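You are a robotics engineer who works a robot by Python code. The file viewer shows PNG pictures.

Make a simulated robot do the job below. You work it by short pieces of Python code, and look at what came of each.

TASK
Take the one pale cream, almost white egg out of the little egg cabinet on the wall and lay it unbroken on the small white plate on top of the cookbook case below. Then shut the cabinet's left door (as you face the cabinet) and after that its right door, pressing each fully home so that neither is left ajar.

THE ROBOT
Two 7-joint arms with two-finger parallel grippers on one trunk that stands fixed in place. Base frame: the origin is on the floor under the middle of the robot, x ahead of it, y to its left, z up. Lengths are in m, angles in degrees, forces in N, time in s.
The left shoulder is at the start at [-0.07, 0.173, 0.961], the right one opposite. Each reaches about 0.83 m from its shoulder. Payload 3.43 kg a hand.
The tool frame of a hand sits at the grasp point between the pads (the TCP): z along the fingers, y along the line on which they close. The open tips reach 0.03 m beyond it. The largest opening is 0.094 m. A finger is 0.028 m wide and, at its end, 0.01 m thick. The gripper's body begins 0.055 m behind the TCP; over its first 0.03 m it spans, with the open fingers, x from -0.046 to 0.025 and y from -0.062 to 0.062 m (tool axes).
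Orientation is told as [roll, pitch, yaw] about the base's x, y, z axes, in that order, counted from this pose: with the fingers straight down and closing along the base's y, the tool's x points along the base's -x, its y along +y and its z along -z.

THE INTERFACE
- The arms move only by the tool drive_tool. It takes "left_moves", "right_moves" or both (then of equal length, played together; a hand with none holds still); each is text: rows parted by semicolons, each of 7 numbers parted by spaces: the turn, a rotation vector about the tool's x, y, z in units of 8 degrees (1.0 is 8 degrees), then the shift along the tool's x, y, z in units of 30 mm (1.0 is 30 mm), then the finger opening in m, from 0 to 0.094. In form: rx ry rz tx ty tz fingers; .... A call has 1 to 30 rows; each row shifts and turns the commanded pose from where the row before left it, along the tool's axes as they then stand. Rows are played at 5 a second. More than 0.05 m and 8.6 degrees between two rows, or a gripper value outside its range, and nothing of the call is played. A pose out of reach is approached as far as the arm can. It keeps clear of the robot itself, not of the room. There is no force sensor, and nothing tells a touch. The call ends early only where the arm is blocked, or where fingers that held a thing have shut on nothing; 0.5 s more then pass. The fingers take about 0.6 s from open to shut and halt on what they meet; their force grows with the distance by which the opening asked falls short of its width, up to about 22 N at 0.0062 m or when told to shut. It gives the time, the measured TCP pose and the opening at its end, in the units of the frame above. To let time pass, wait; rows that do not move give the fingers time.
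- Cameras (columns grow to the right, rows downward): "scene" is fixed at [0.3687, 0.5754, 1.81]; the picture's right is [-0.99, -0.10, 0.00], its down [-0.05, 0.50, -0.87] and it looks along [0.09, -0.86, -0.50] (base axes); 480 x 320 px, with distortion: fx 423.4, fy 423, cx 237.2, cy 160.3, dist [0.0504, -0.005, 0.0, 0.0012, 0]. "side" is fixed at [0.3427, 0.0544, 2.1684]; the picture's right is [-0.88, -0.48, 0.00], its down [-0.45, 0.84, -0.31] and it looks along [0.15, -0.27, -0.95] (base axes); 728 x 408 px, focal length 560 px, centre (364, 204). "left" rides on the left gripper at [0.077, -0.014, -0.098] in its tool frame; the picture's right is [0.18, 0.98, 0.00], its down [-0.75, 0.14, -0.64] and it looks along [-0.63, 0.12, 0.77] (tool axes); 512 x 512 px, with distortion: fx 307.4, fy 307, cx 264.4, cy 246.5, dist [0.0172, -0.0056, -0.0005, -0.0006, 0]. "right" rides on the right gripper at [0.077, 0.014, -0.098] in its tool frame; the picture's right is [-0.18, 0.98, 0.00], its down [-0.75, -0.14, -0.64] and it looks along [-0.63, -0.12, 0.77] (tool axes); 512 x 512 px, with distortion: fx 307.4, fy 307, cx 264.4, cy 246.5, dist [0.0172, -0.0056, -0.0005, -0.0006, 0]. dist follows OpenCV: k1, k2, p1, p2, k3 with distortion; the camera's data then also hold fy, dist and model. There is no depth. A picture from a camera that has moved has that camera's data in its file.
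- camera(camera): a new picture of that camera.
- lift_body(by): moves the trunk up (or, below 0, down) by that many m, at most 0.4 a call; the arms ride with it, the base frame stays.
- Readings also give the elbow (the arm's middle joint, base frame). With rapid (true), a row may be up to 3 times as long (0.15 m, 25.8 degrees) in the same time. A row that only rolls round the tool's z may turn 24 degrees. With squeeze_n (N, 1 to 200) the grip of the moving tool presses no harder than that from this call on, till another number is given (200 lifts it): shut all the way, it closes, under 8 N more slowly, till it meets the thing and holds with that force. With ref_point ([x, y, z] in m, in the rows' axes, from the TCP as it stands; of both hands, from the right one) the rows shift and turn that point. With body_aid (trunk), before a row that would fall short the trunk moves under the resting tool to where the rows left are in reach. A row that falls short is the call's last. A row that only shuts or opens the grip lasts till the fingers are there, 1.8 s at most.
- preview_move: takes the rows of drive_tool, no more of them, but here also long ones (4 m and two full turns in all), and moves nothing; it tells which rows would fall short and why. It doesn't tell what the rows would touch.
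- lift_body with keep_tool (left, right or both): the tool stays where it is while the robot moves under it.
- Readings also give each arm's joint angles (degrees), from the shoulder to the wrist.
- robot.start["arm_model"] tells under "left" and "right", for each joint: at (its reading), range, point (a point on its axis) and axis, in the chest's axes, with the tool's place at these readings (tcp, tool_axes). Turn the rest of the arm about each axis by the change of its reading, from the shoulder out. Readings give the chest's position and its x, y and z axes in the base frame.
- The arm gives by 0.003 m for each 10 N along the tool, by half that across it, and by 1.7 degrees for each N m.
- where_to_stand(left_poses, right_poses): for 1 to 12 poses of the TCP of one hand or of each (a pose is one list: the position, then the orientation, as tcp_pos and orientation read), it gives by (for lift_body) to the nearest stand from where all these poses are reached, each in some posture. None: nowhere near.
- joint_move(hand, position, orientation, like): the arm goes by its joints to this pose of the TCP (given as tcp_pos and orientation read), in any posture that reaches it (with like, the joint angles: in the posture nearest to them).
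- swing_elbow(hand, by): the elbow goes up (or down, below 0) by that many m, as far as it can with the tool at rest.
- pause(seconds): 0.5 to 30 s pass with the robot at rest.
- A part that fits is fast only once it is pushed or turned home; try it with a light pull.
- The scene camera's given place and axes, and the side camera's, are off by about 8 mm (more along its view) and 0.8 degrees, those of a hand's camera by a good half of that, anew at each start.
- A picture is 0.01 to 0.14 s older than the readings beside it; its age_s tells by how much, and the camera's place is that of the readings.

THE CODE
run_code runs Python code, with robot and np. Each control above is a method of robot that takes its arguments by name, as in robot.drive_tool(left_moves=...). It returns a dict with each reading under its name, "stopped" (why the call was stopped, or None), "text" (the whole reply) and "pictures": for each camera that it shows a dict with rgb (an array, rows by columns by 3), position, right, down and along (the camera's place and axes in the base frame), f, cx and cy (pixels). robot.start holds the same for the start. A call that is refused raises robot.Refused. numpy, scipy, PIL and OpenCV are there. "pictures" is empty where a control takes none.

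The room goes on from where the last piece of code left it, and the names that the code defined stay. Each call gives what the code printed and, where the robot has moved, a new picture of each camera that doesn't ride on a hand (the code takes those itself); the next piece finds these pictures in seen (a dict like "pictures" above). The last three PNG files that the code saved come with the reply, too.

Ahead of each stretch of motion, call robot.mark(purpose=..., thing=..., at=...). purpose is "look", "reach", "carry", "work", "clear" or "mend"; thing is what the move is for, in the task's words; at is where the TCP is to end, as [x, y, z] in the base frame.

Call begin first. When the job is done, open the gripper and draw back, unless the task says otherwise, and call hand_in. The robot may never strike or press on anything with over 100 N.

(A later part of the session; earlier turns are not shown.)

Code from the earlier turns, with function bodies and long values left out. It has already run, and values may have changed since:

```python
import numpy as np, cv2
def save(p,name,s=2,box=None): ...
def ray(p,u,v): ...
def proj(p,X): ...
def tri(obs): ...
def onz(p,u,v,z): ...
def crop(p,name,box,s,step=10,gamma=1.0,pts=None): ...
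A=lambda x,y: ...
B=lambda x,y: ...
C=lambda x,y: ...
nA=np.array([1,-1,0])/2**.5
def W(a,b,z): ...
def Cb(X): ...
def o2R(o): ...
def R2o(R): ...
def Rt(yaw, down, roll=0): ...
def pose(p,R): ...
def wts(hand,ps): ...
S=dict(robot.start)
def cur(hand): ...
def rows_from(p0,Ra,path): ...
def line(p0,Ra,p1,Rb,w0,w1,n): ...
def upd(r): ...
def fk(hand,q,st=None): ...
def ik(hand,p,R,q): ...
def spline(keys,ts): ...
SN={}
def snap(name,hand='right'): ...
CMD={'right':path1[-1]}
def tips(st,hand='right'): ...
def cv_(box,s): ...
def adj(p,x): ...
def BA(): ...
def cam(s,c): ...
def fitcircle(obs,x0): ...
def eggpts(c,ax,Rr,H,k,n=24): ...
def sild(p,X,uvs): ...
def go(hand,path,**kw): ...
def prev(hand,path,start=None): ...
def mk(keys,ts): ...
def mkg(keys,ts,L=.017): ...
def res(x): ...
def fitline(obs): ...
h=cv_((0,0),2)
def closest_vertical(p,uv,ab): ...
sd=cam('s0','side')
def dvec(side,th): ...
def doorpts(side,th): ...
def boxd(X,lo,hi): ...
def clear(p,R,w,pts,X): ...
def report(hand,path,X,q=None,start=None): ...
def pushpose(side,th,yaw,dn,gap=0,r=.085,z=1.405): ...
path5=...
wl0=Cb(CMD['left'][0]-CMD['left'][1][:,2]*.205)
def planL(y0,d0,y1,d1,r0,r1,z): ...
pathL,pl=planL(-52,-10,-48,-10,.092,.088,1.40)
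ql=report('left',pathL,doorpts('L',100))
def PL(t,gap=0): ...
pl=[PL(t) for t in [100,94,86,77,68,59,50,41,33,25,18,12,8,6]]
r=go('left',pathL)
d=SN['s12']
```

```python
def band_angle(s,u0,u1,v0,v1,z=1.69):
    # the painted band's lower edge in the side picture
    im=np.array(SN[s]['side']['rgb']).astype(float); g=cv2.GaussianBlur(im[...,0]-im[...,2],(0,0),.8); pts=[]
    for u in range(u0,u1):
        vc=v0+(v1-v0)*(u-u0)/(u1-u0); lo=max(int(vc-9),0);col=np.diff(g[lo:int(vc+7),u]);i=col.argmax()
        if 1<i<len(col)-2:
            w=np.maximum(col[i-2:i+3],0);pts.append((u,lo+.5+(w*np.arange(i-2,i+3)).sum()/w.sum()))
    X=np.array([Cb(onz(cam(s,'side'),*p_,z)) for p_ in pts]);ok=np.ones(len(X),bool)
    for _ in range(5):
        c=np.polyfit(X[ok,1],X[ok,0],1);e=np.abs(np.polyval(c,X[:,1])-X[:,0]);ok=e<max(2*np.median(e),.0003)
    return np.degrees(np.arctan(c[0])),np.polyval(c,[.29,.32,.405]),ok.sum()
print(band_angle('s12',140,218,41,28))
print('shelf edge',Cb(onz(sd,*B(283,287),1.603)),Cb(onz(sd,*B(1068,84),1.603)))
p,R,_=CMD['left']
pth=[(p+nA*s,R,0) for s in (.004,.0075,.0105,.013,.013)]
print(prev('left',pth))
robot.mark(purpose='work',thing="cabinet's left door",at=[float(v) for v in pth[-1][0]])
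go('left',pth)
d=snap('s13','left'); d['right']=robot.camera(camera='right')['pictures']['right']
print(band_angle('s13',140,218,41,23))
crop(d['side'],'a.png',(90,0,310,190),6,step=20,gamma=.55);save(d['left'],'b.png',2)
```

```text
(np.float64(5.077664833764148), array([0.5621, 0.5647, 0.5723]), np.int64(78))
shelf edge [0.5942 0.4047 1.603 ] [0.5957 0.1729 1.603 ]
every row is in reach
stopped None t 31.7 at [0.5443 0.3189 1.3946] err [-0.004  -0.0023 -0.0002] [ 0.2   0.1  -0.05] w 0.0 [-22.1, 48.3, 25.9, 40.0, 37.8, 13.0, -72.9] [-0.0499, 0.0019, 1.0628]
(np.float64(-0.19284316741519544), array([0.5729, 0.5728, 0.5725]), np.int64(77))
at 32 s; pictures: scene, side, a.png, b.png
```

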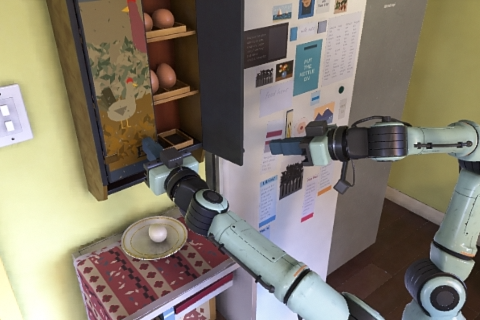

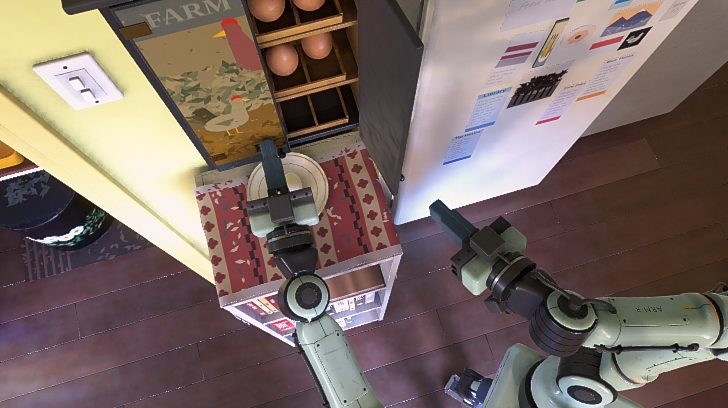

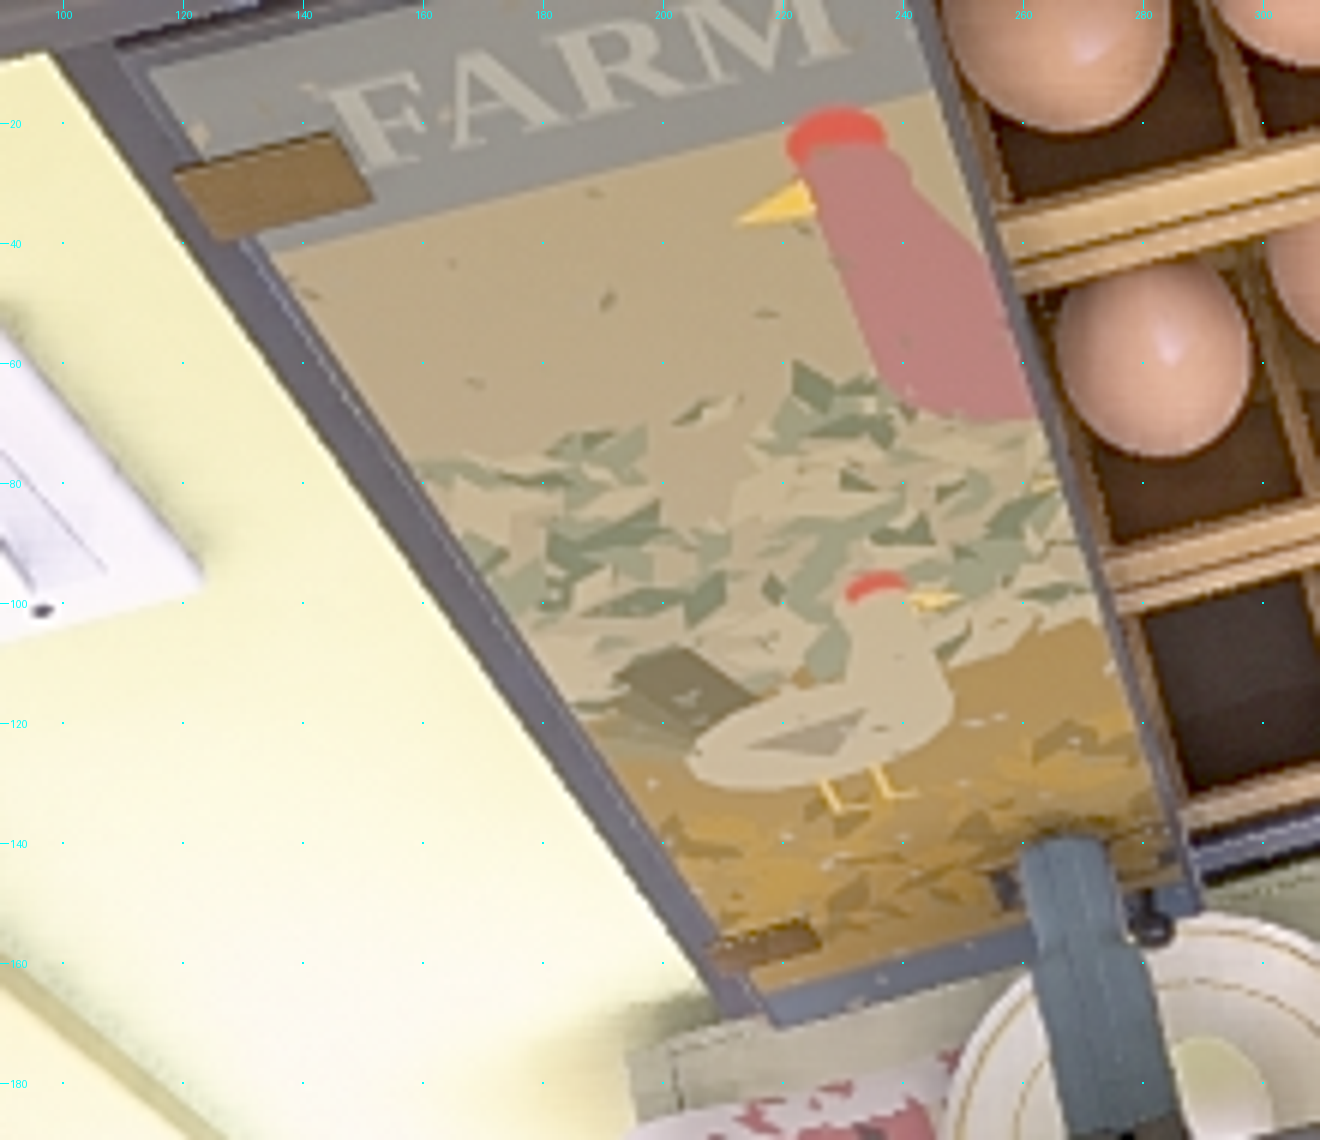

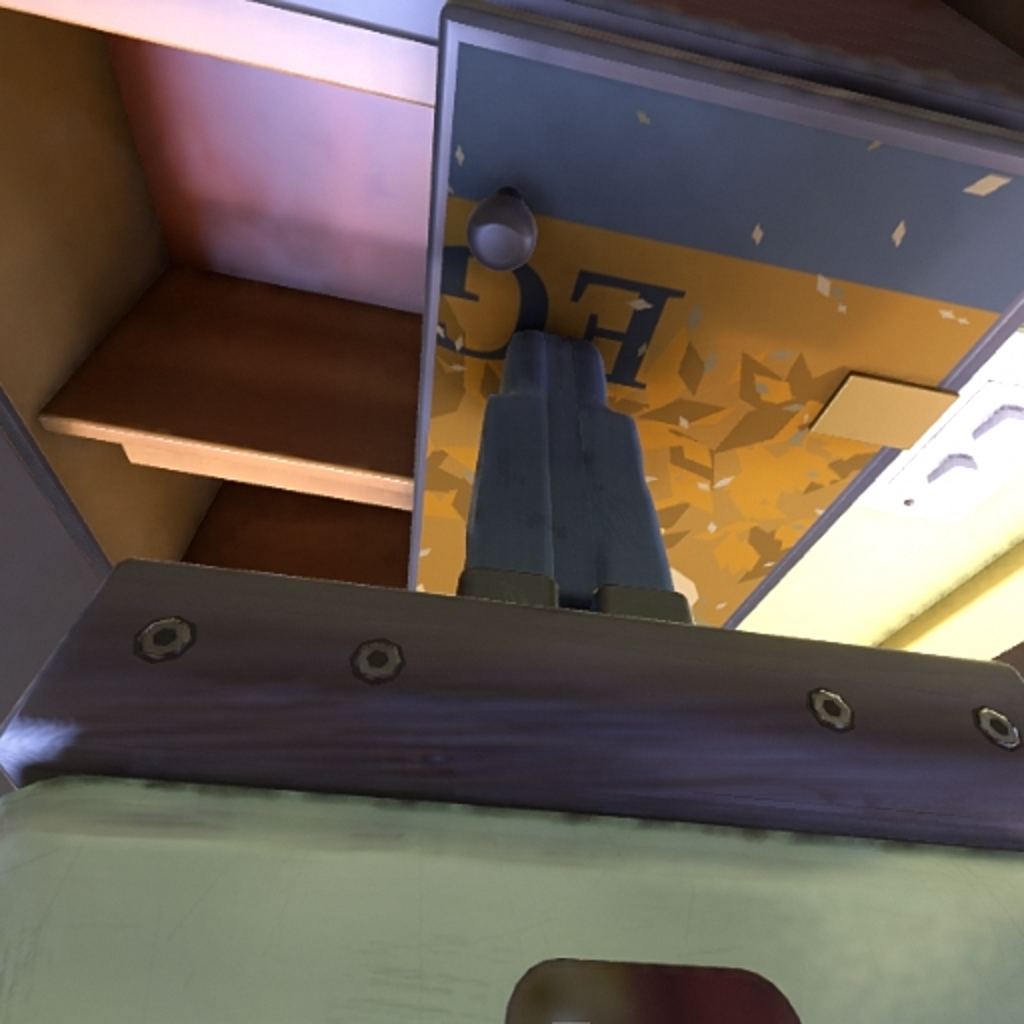

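```python
c0=Cb(CMD['left'][0])
pth=mk([[*c0,-47,-10,0,0],[.505,.328,1.392,-47,-7,0,0],[.42,.385,1.375,-46,3,0,.06],[.36,.425,1.355,-45,12,0,.094]],[0,2,5,8])
print(prev('left',pth))
robot.mark(purpose='clear',thing="cabinet's left door",at=[float(v) for v in pth[-1][0]])
go('left',pth)
d=snap('s14','left')
print(band_angle('s14',140,218,41,23))
def PR(t,gap=0): return pushpose('R',t,-41+19*t/101,8+7*t/101,gap,.087,1.403)
pre=PR(101,.012)
app=line(CMD['right'][0],CMD['right'][1],pre[0],pre[1],0,0,4)
ths=[101,95,87,78,69,60,51,42,33,25,18,12,7,4]
pr=[PR(t) for t in ths]
qr=report('right',app,doorpts('R',101))
report('right',pr,lambda i:np.vstack([doorpts('R',ths[i]),doorpts('L',0)]),qr,app[-1])
print(prev('right',app+pr+[PR(0,-.003)]))
save(d['left'],'b.png',2)
```

```text
every row is in reach
stopped None t 34.5 at [0.3592 0.4226 1.3537] err [-0.0008 -0.0024 -0.0013] [ 0.    0.1  -0.04] w 0.0943 [-3.0, 17.2, 17.1, 71.1, 32.8, 32.5, -59.8] [-0.0485, -0.0005, 1.0642]
(np.float64(-0.23985560585114507), array([0.573 , 0.5729, 0.5725]), np.int64(78))
[0.406 0.106 1.399] 0.022 0.5 [ -3. -19.  29. 103. -72.  57.  65.] 0.0000 0.443 [0.037 0.106 0.216]
[0.427 0.111 1.403] 0.022 0.5 [ -2. -17.  28. 100. -73.  55.  64.] 0.0000 0.453 [0.019 0.085 0.195]
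[0.448 0.117 1.407] 0.022 0.5 [ -1. -14.  27.  97. -74.  53.  63.] 0.0000 0.464 [0.013 0.064 0.175]
[0.469 0.123 1.411] 0.022 0.5 [ -0. -12.  26.  94. -75.  51.  61.] 0.0000 0.475 [0.01  0.043 0.154]
[0.467 0.135 1.411] 0.012 0.0 [ -1. -10.  27.  93. -77.  53.  63.] 0.0000 0.479 [0.    0.041 0.15 ]
[0.464 0.144 1.411] 0.010 1.2 [ -1.  -8.  29.  92. -79.  56.  65.] 0.0000 0.481 [0.    0.043 0.152]
[0.462 0.157 1.41 ] 0.013 1.6 [ -1.  -5.  32.  91. -83.  59.  68.] 0.0000 0.486 [0.    0.046 0.156]
[0.462 0.172 1.41 ] 0.015 1.8 [ -2.  -1.  34.  89. -87.  64.  71.] 0.0000 0.492 [0.    0.049 0.159]
[0.464 0.186 1.41 ] 0.015 1.8 [ -3.   3.  36.  86. -91.  68.  73.] 0.0000 0.501 [0.    0.053 0.163]
[0.469 0.201 1.409] 0.015 1.8 [ -5.   7.  37.  83. -95.  71.  74.] 0.0000 0.510 [0.001 0.057 0.167]
[0.476 0.214 1.409] 0.015 1.8 [ -6.  11.  37.  80. -99.  74.  74.] 0.0000 0.521 [0.002 0.06  0.17 ]
[0.485 0.226 1.409] 0.015 1.8 [  -8.   15.   36.   76. -102.   76.   74.] 0.0000 0.532 [0.002 0.064 0.174]
[0.496 0.237 1.408] 0.015 1.8 [  -9.   18.   36.   72. -105.   78.   74.] 0.0000 0.543 [0.002 0.068 0.177]
[0.507 0.245 1.408] 0.013 1.6 [ -10.   22.   35.   68. -107.   79.   73.] 0.0000 0.553 [0.002 0.071 0.177]
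[0.517 0.25  1.408] 0.012 1.4 [ -11.   24.   34.   65. -109.   79.   73.] 0.0000 0.562 [0.001 0.073 0.177]
[0.526 0.254 1.408] 0.010 1.2 [ -12.   26.   34.   62. -110.   79.   72.] 0.0000 0.569 [0.001 0.074 0.177]
[0.535 0.256 1.407] 0.008 1.0 [ -12.   28.   33.   59. -111.   79.   71.] 0.0000 0.574 [0.    0.074 0.178]
[0.539 0.257 1.407] 0.005 0.6 [ -12.   28.   33.   58. -111.   79.   71.] 0.0001 0.577 [0.    0.075 0.178]
every row is in reach
at 35 s; pictures: scene, side, b.png
```

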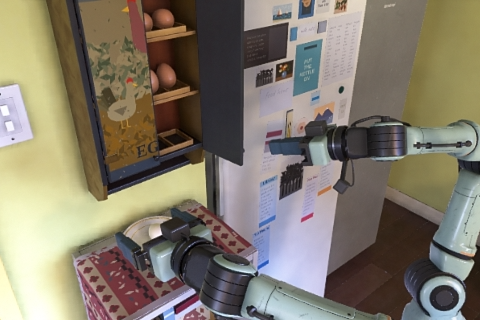

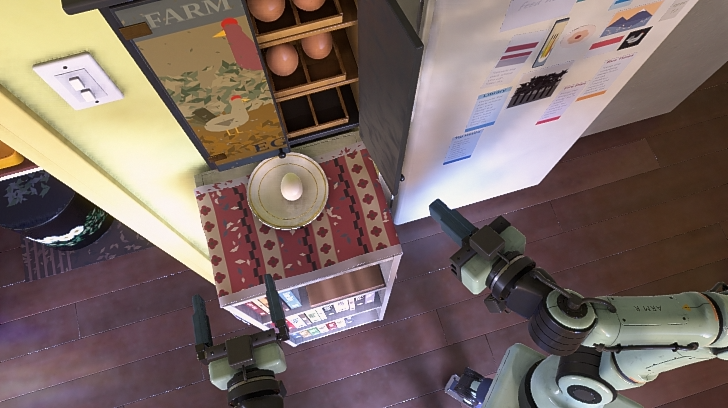

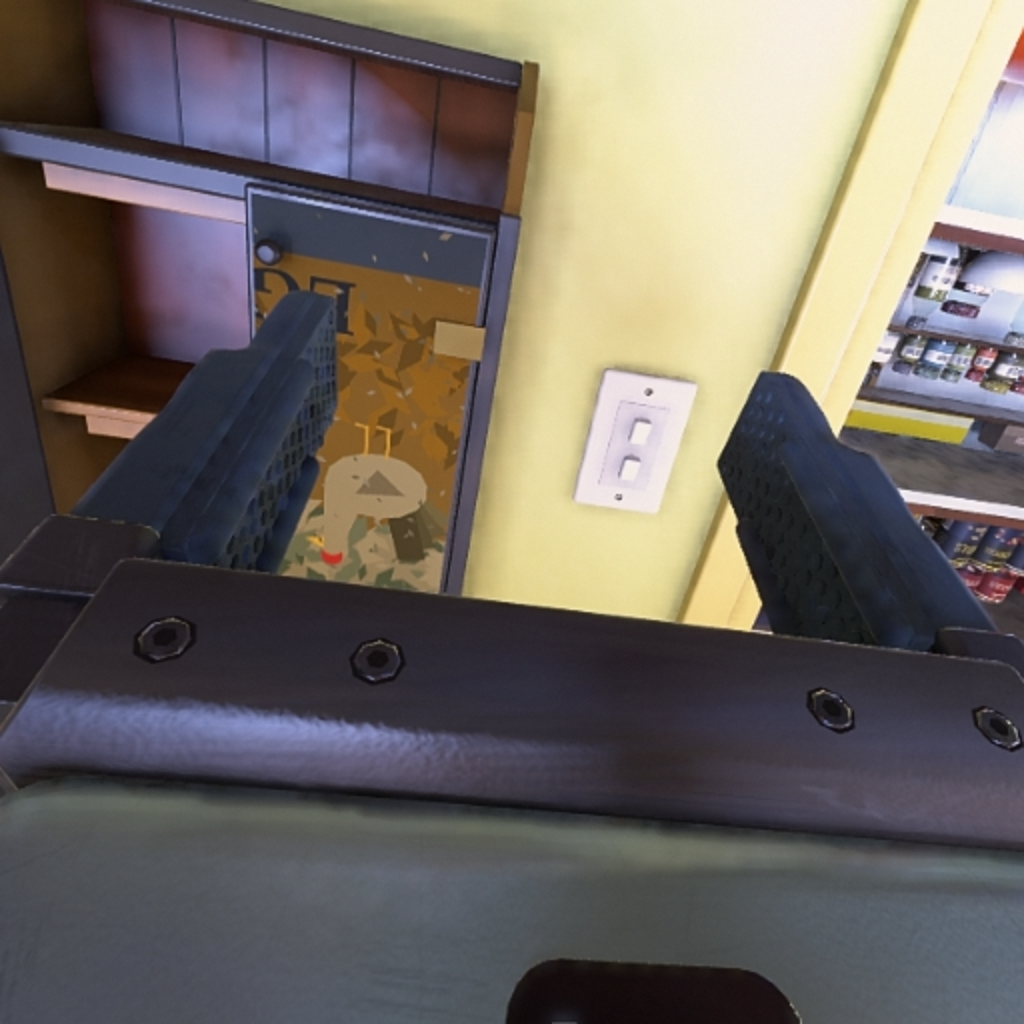

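```python
robot.mark(purpose='reach',thing="cabinet's right door",at=[float(v) for v in app[-1][0]])
r=go('right',app)
if r['stopped'] is None and np.linalg.norm(cur('right')[0]-app[-1][0])<.005:
    full=pr+[PR(1.5),PR(0,-.001),PR(0,-.003),PR(0,-.003)]
    robot.mark(purpose='work',thing="cabinet's right door",at=[float(v) for v in full[-1][0]])
    go('right',full)
d=snap('s15'); d['left']=robot.camera(camera='left')['pictures']['left']
print(Cb(tips(S)),band_angle('s15',140,218,41,23))
crop(d['side'],'a.png',(90,0,400,200),4.5,step=20,gamma=.6);save(d['left'],'b.png',2);save(d['right'],'c.png',2)
```

```text
stopped None t 35.9 at [0.4689 0.1238 1.4112] err [-0.0002  0.0009  0.0004] [-0.03  0.2   0.24] w 0.0003 [-0.2, -11.4, 26.0, 93.4, -74.7, 51.6, 61.3] [-0.0487, -0.0004, 1.0641]
stopped None t 39.6 at [0.546  0.2587 1.4075] err [-0.0018  0.0012  0.0003] [-0.21 -0.    0.17] w 0.0003 [-13.8, 29.8, 30.4, 54.8, -111.1, 77.6, 70.3] [-0.0497, 0.0007, 1.0647]
[[0.5776 0.2608 1.4172]
 [0.5737 0.2606 1.3895]
 [0.5776 0.2611 1.4172]
 [0.5737 0.2609 1.3895]] (np.float64(-0.2061302957145157), array([0.5729, 0.5728, 0.5725]), np.int64(77))
at 40 s; pictures: scene, side, a.png, b.png, c.png
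```

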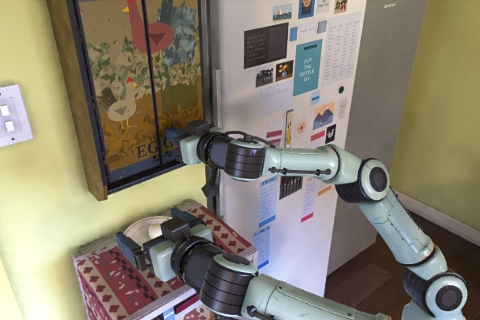

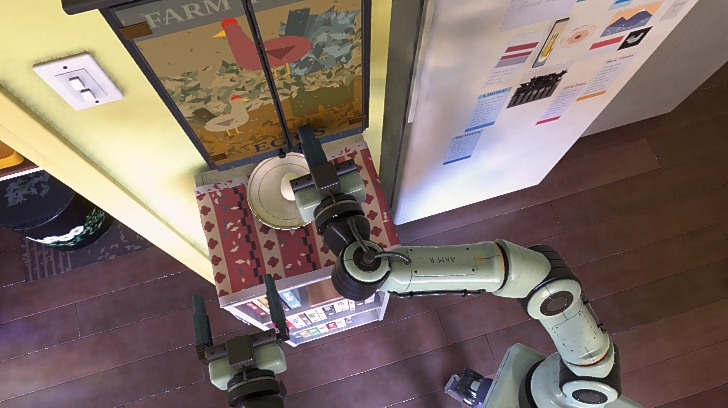

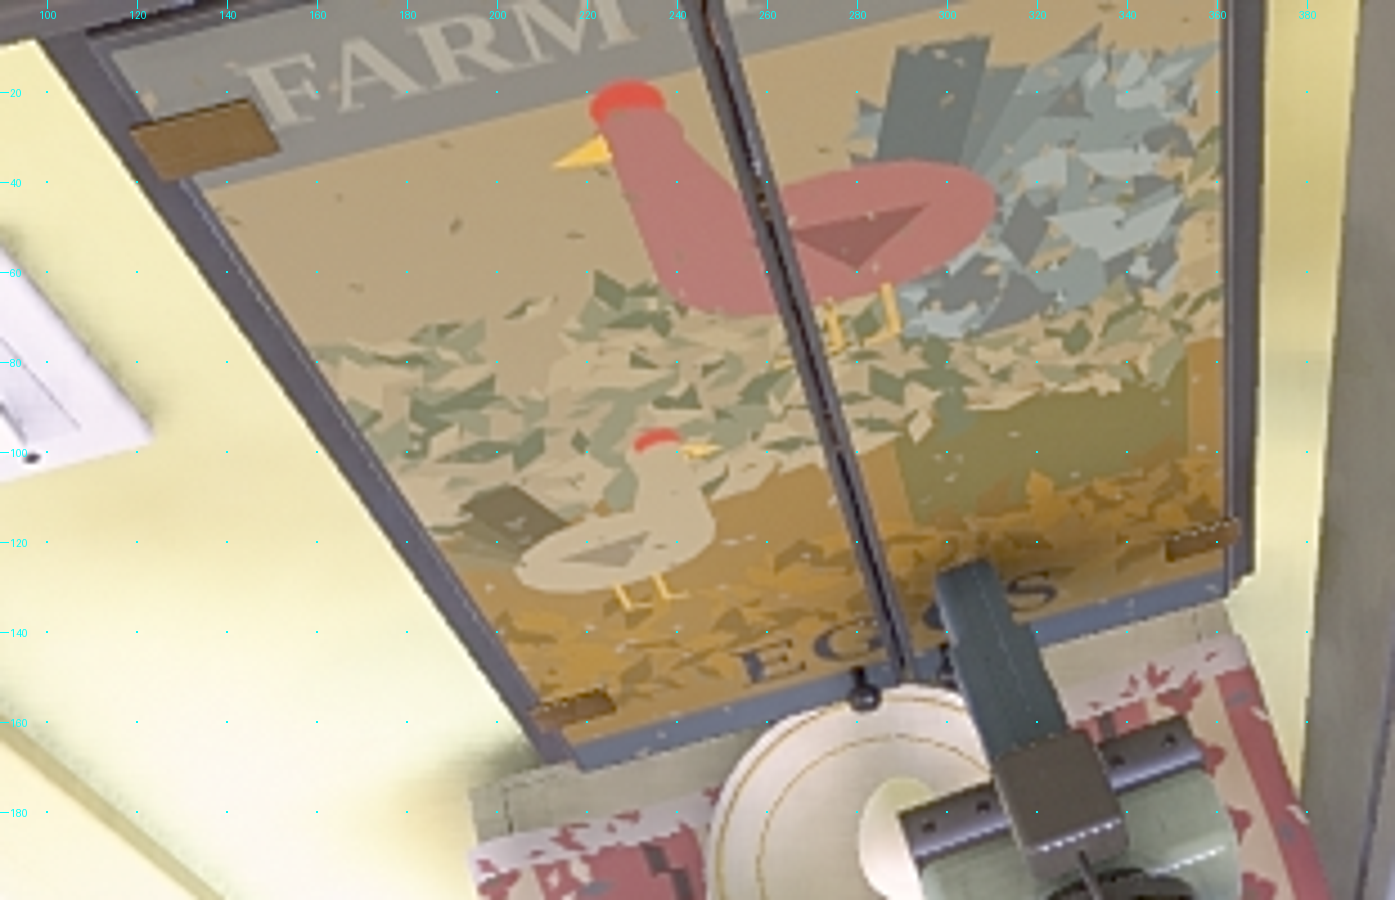

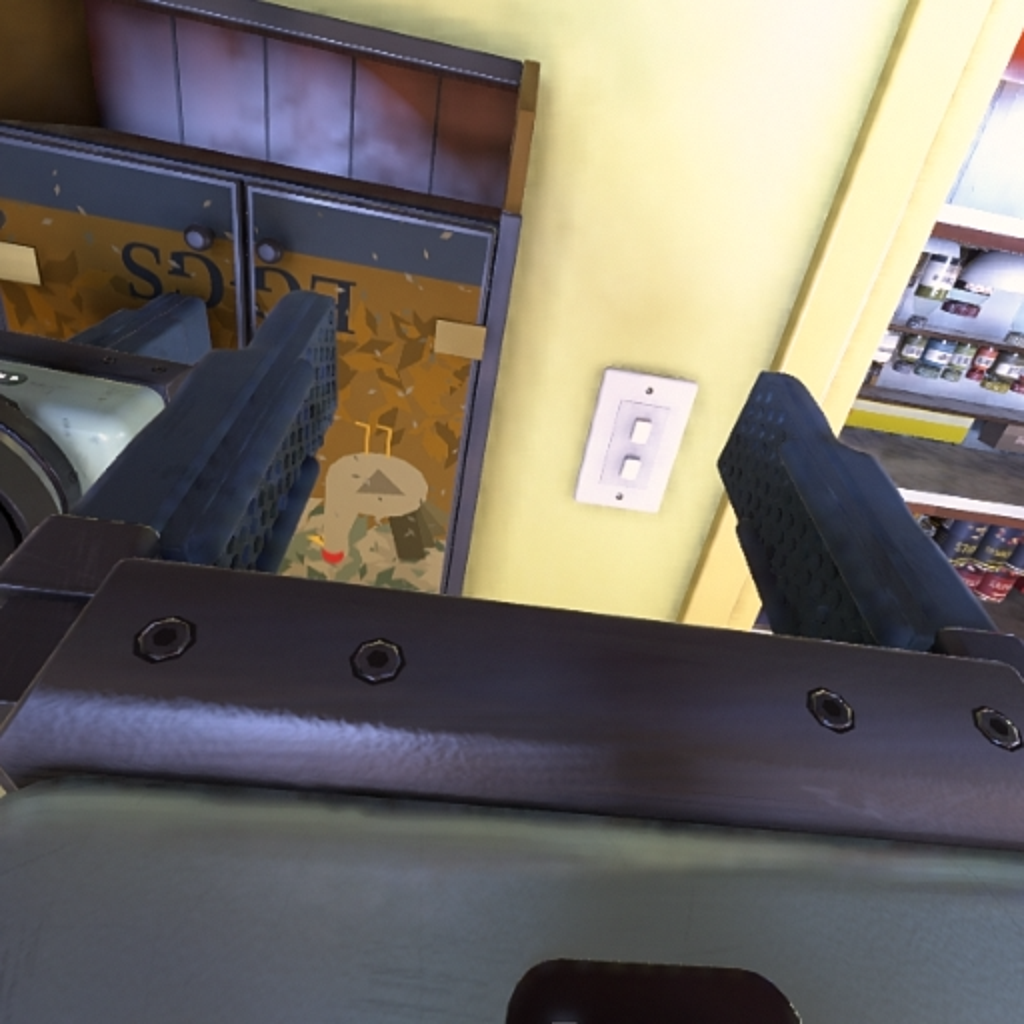

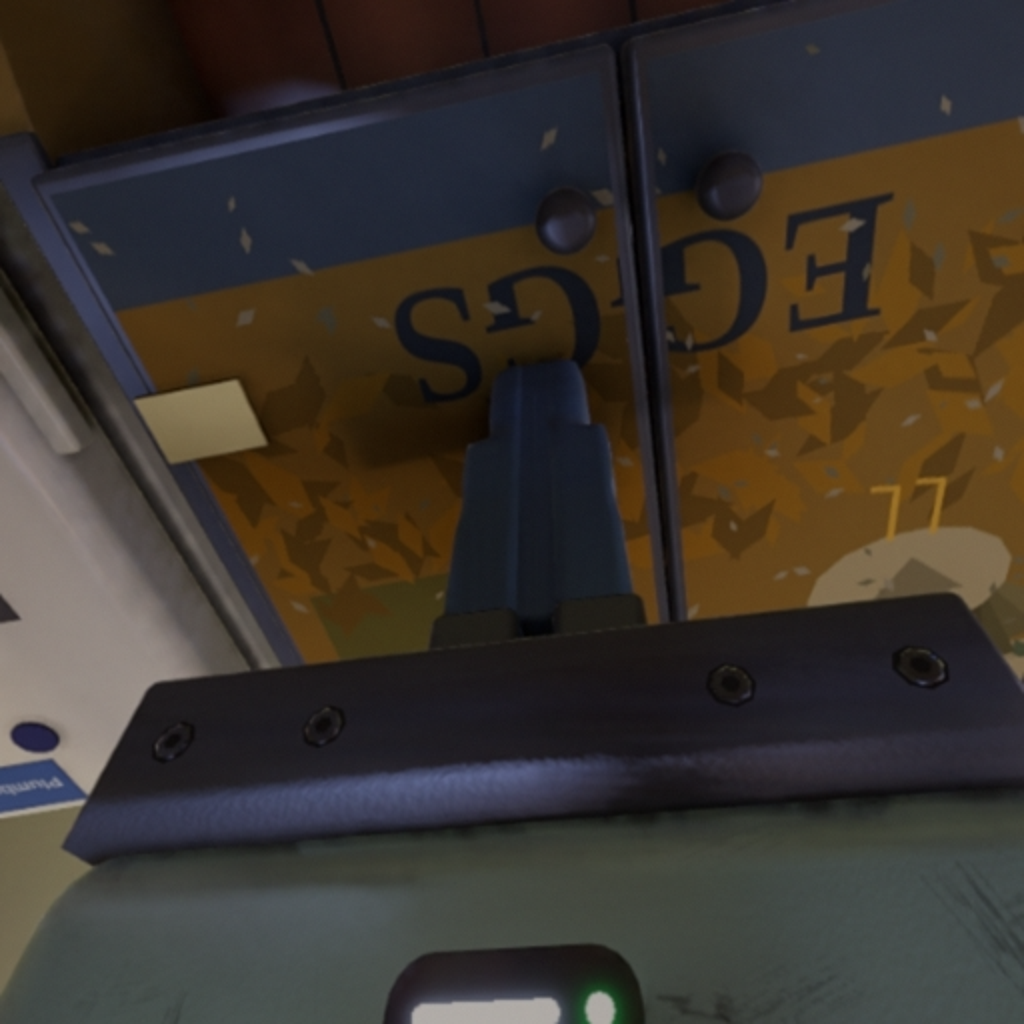

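```python
ba=band_angle('s15',256,282,12,5.5);print('right door',ba)
if abs(ba[1][0]-.5729)<.0007:
    c0=Cb(CMD['right'][0])
    pth=mk([[*c0,-41,8,0,0],[.505,.25,1.407,-40,9,0,0],[.42,.20,1.39,-32,16,0,.06],[.37,.155,1.37,-25,22,0,.094]],[0,2,5,8])
    print(prev('right',pth))
    robot.mark(purpose='clear',thing="cabinet's right door",at=[float(v) for v in pth[-1][0]])
    go('right',pth)
    d=snap('s16')
    print(band_angle('s16',140,218,41,23),band_angle('s16',256,282,12,5.5))
    crop(d['side'],'a.png',(90,0,420,260),4,step=20,gamma=.8);save(d['right'],'c.png',2)
```

```text
right door (np.float64(-0.2170166542180826), array([0.5729, 0.5728, 0.5724]), np.int64(26))
every row is in reach
stopped None t 42.2 at [0.3715 0.1564 1.3717] err [0.0015 0.0014 0.0017] [-0.11  0.1   0.04] w 0.0941 [-11.6, -7.0, 34.3, 99.2, -77.2, 74.0, 74.2] [-0.0489, 0.0, 1.0635]
(np.float64(-0.17679533404785863), array([0.5729, 0.5728, 0.5726]), np.int64(78)) (np.float64(-0.07532814797968236), array([0.5729, 0.5729, 0.5728]), np.int64(26))
at 42 s; pictures: scene, side, a.png, c.png
```

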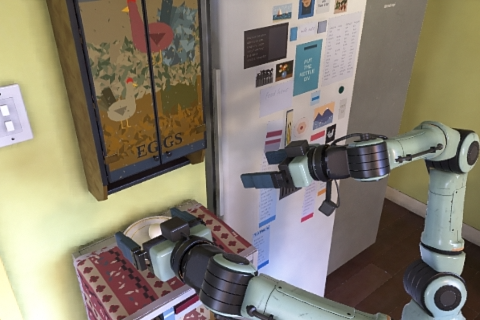

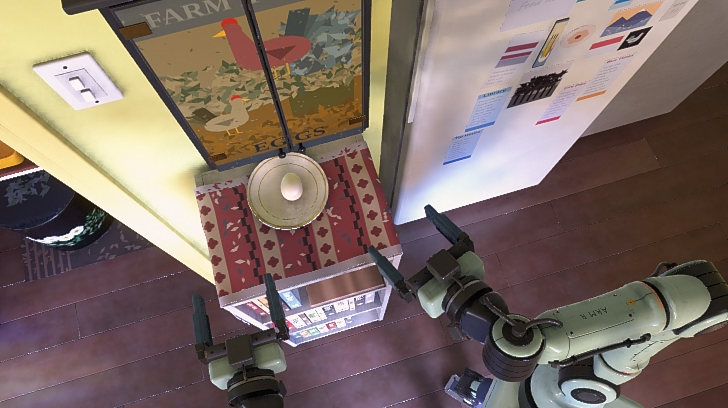

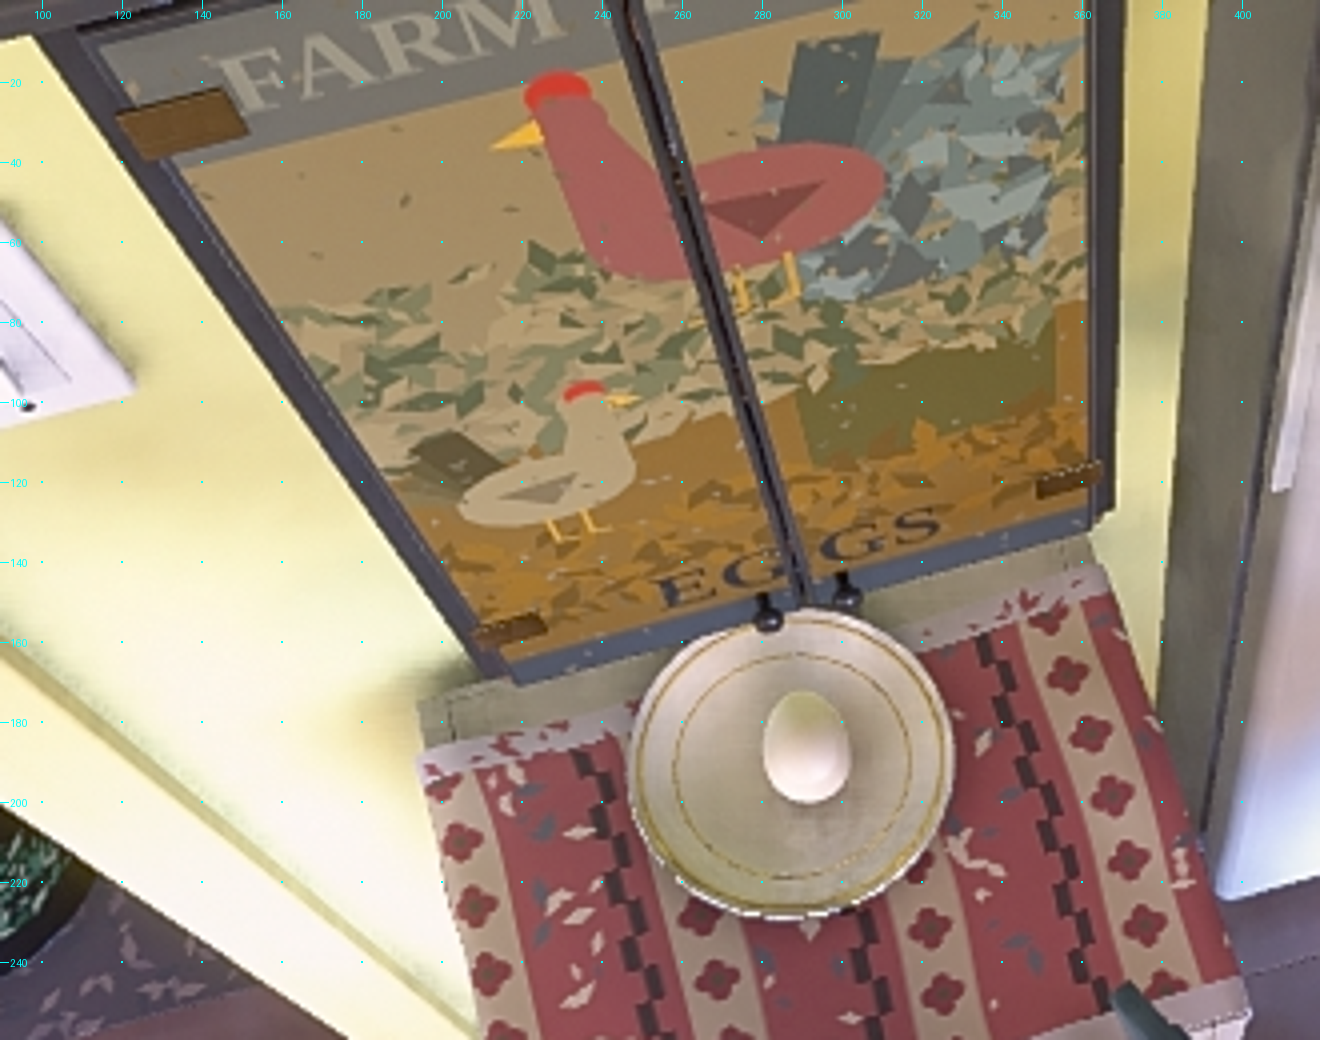

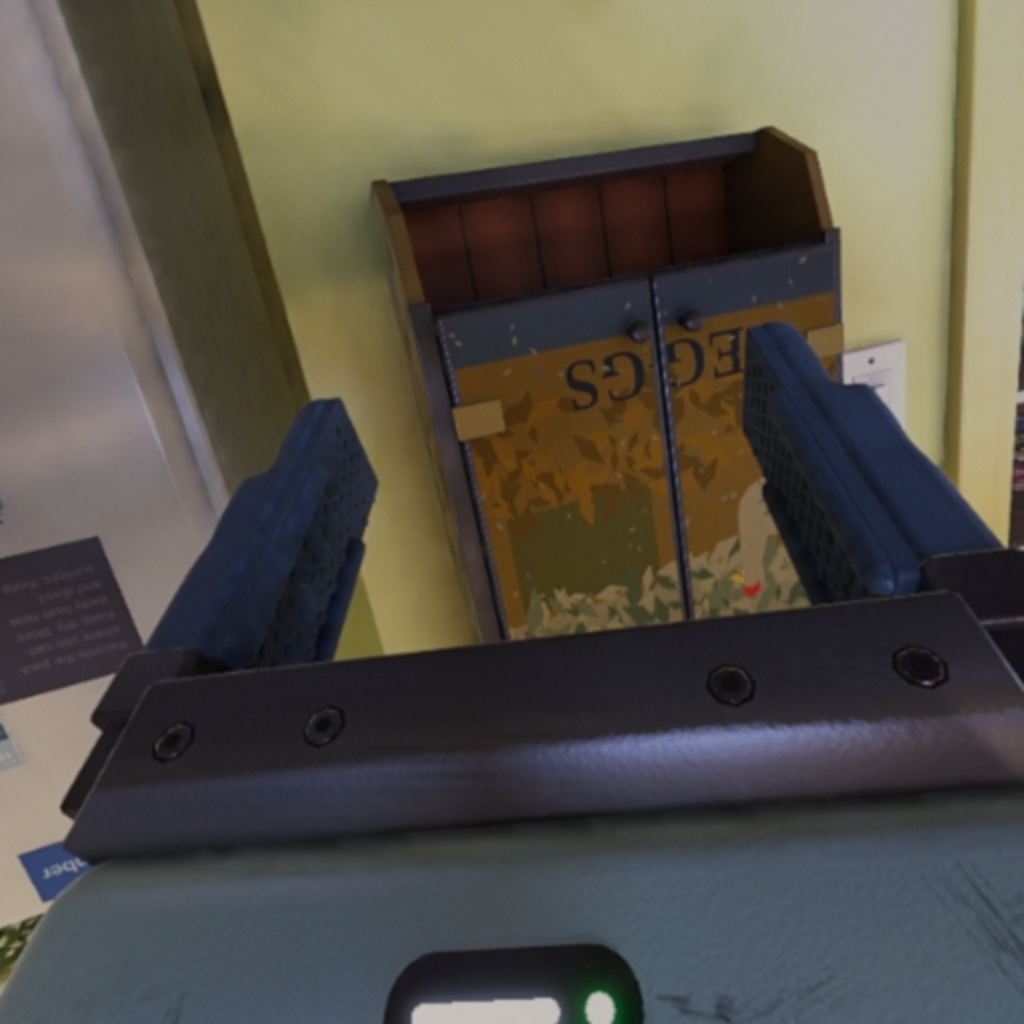

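Request:
hand_in()

```text
Handed in.
```

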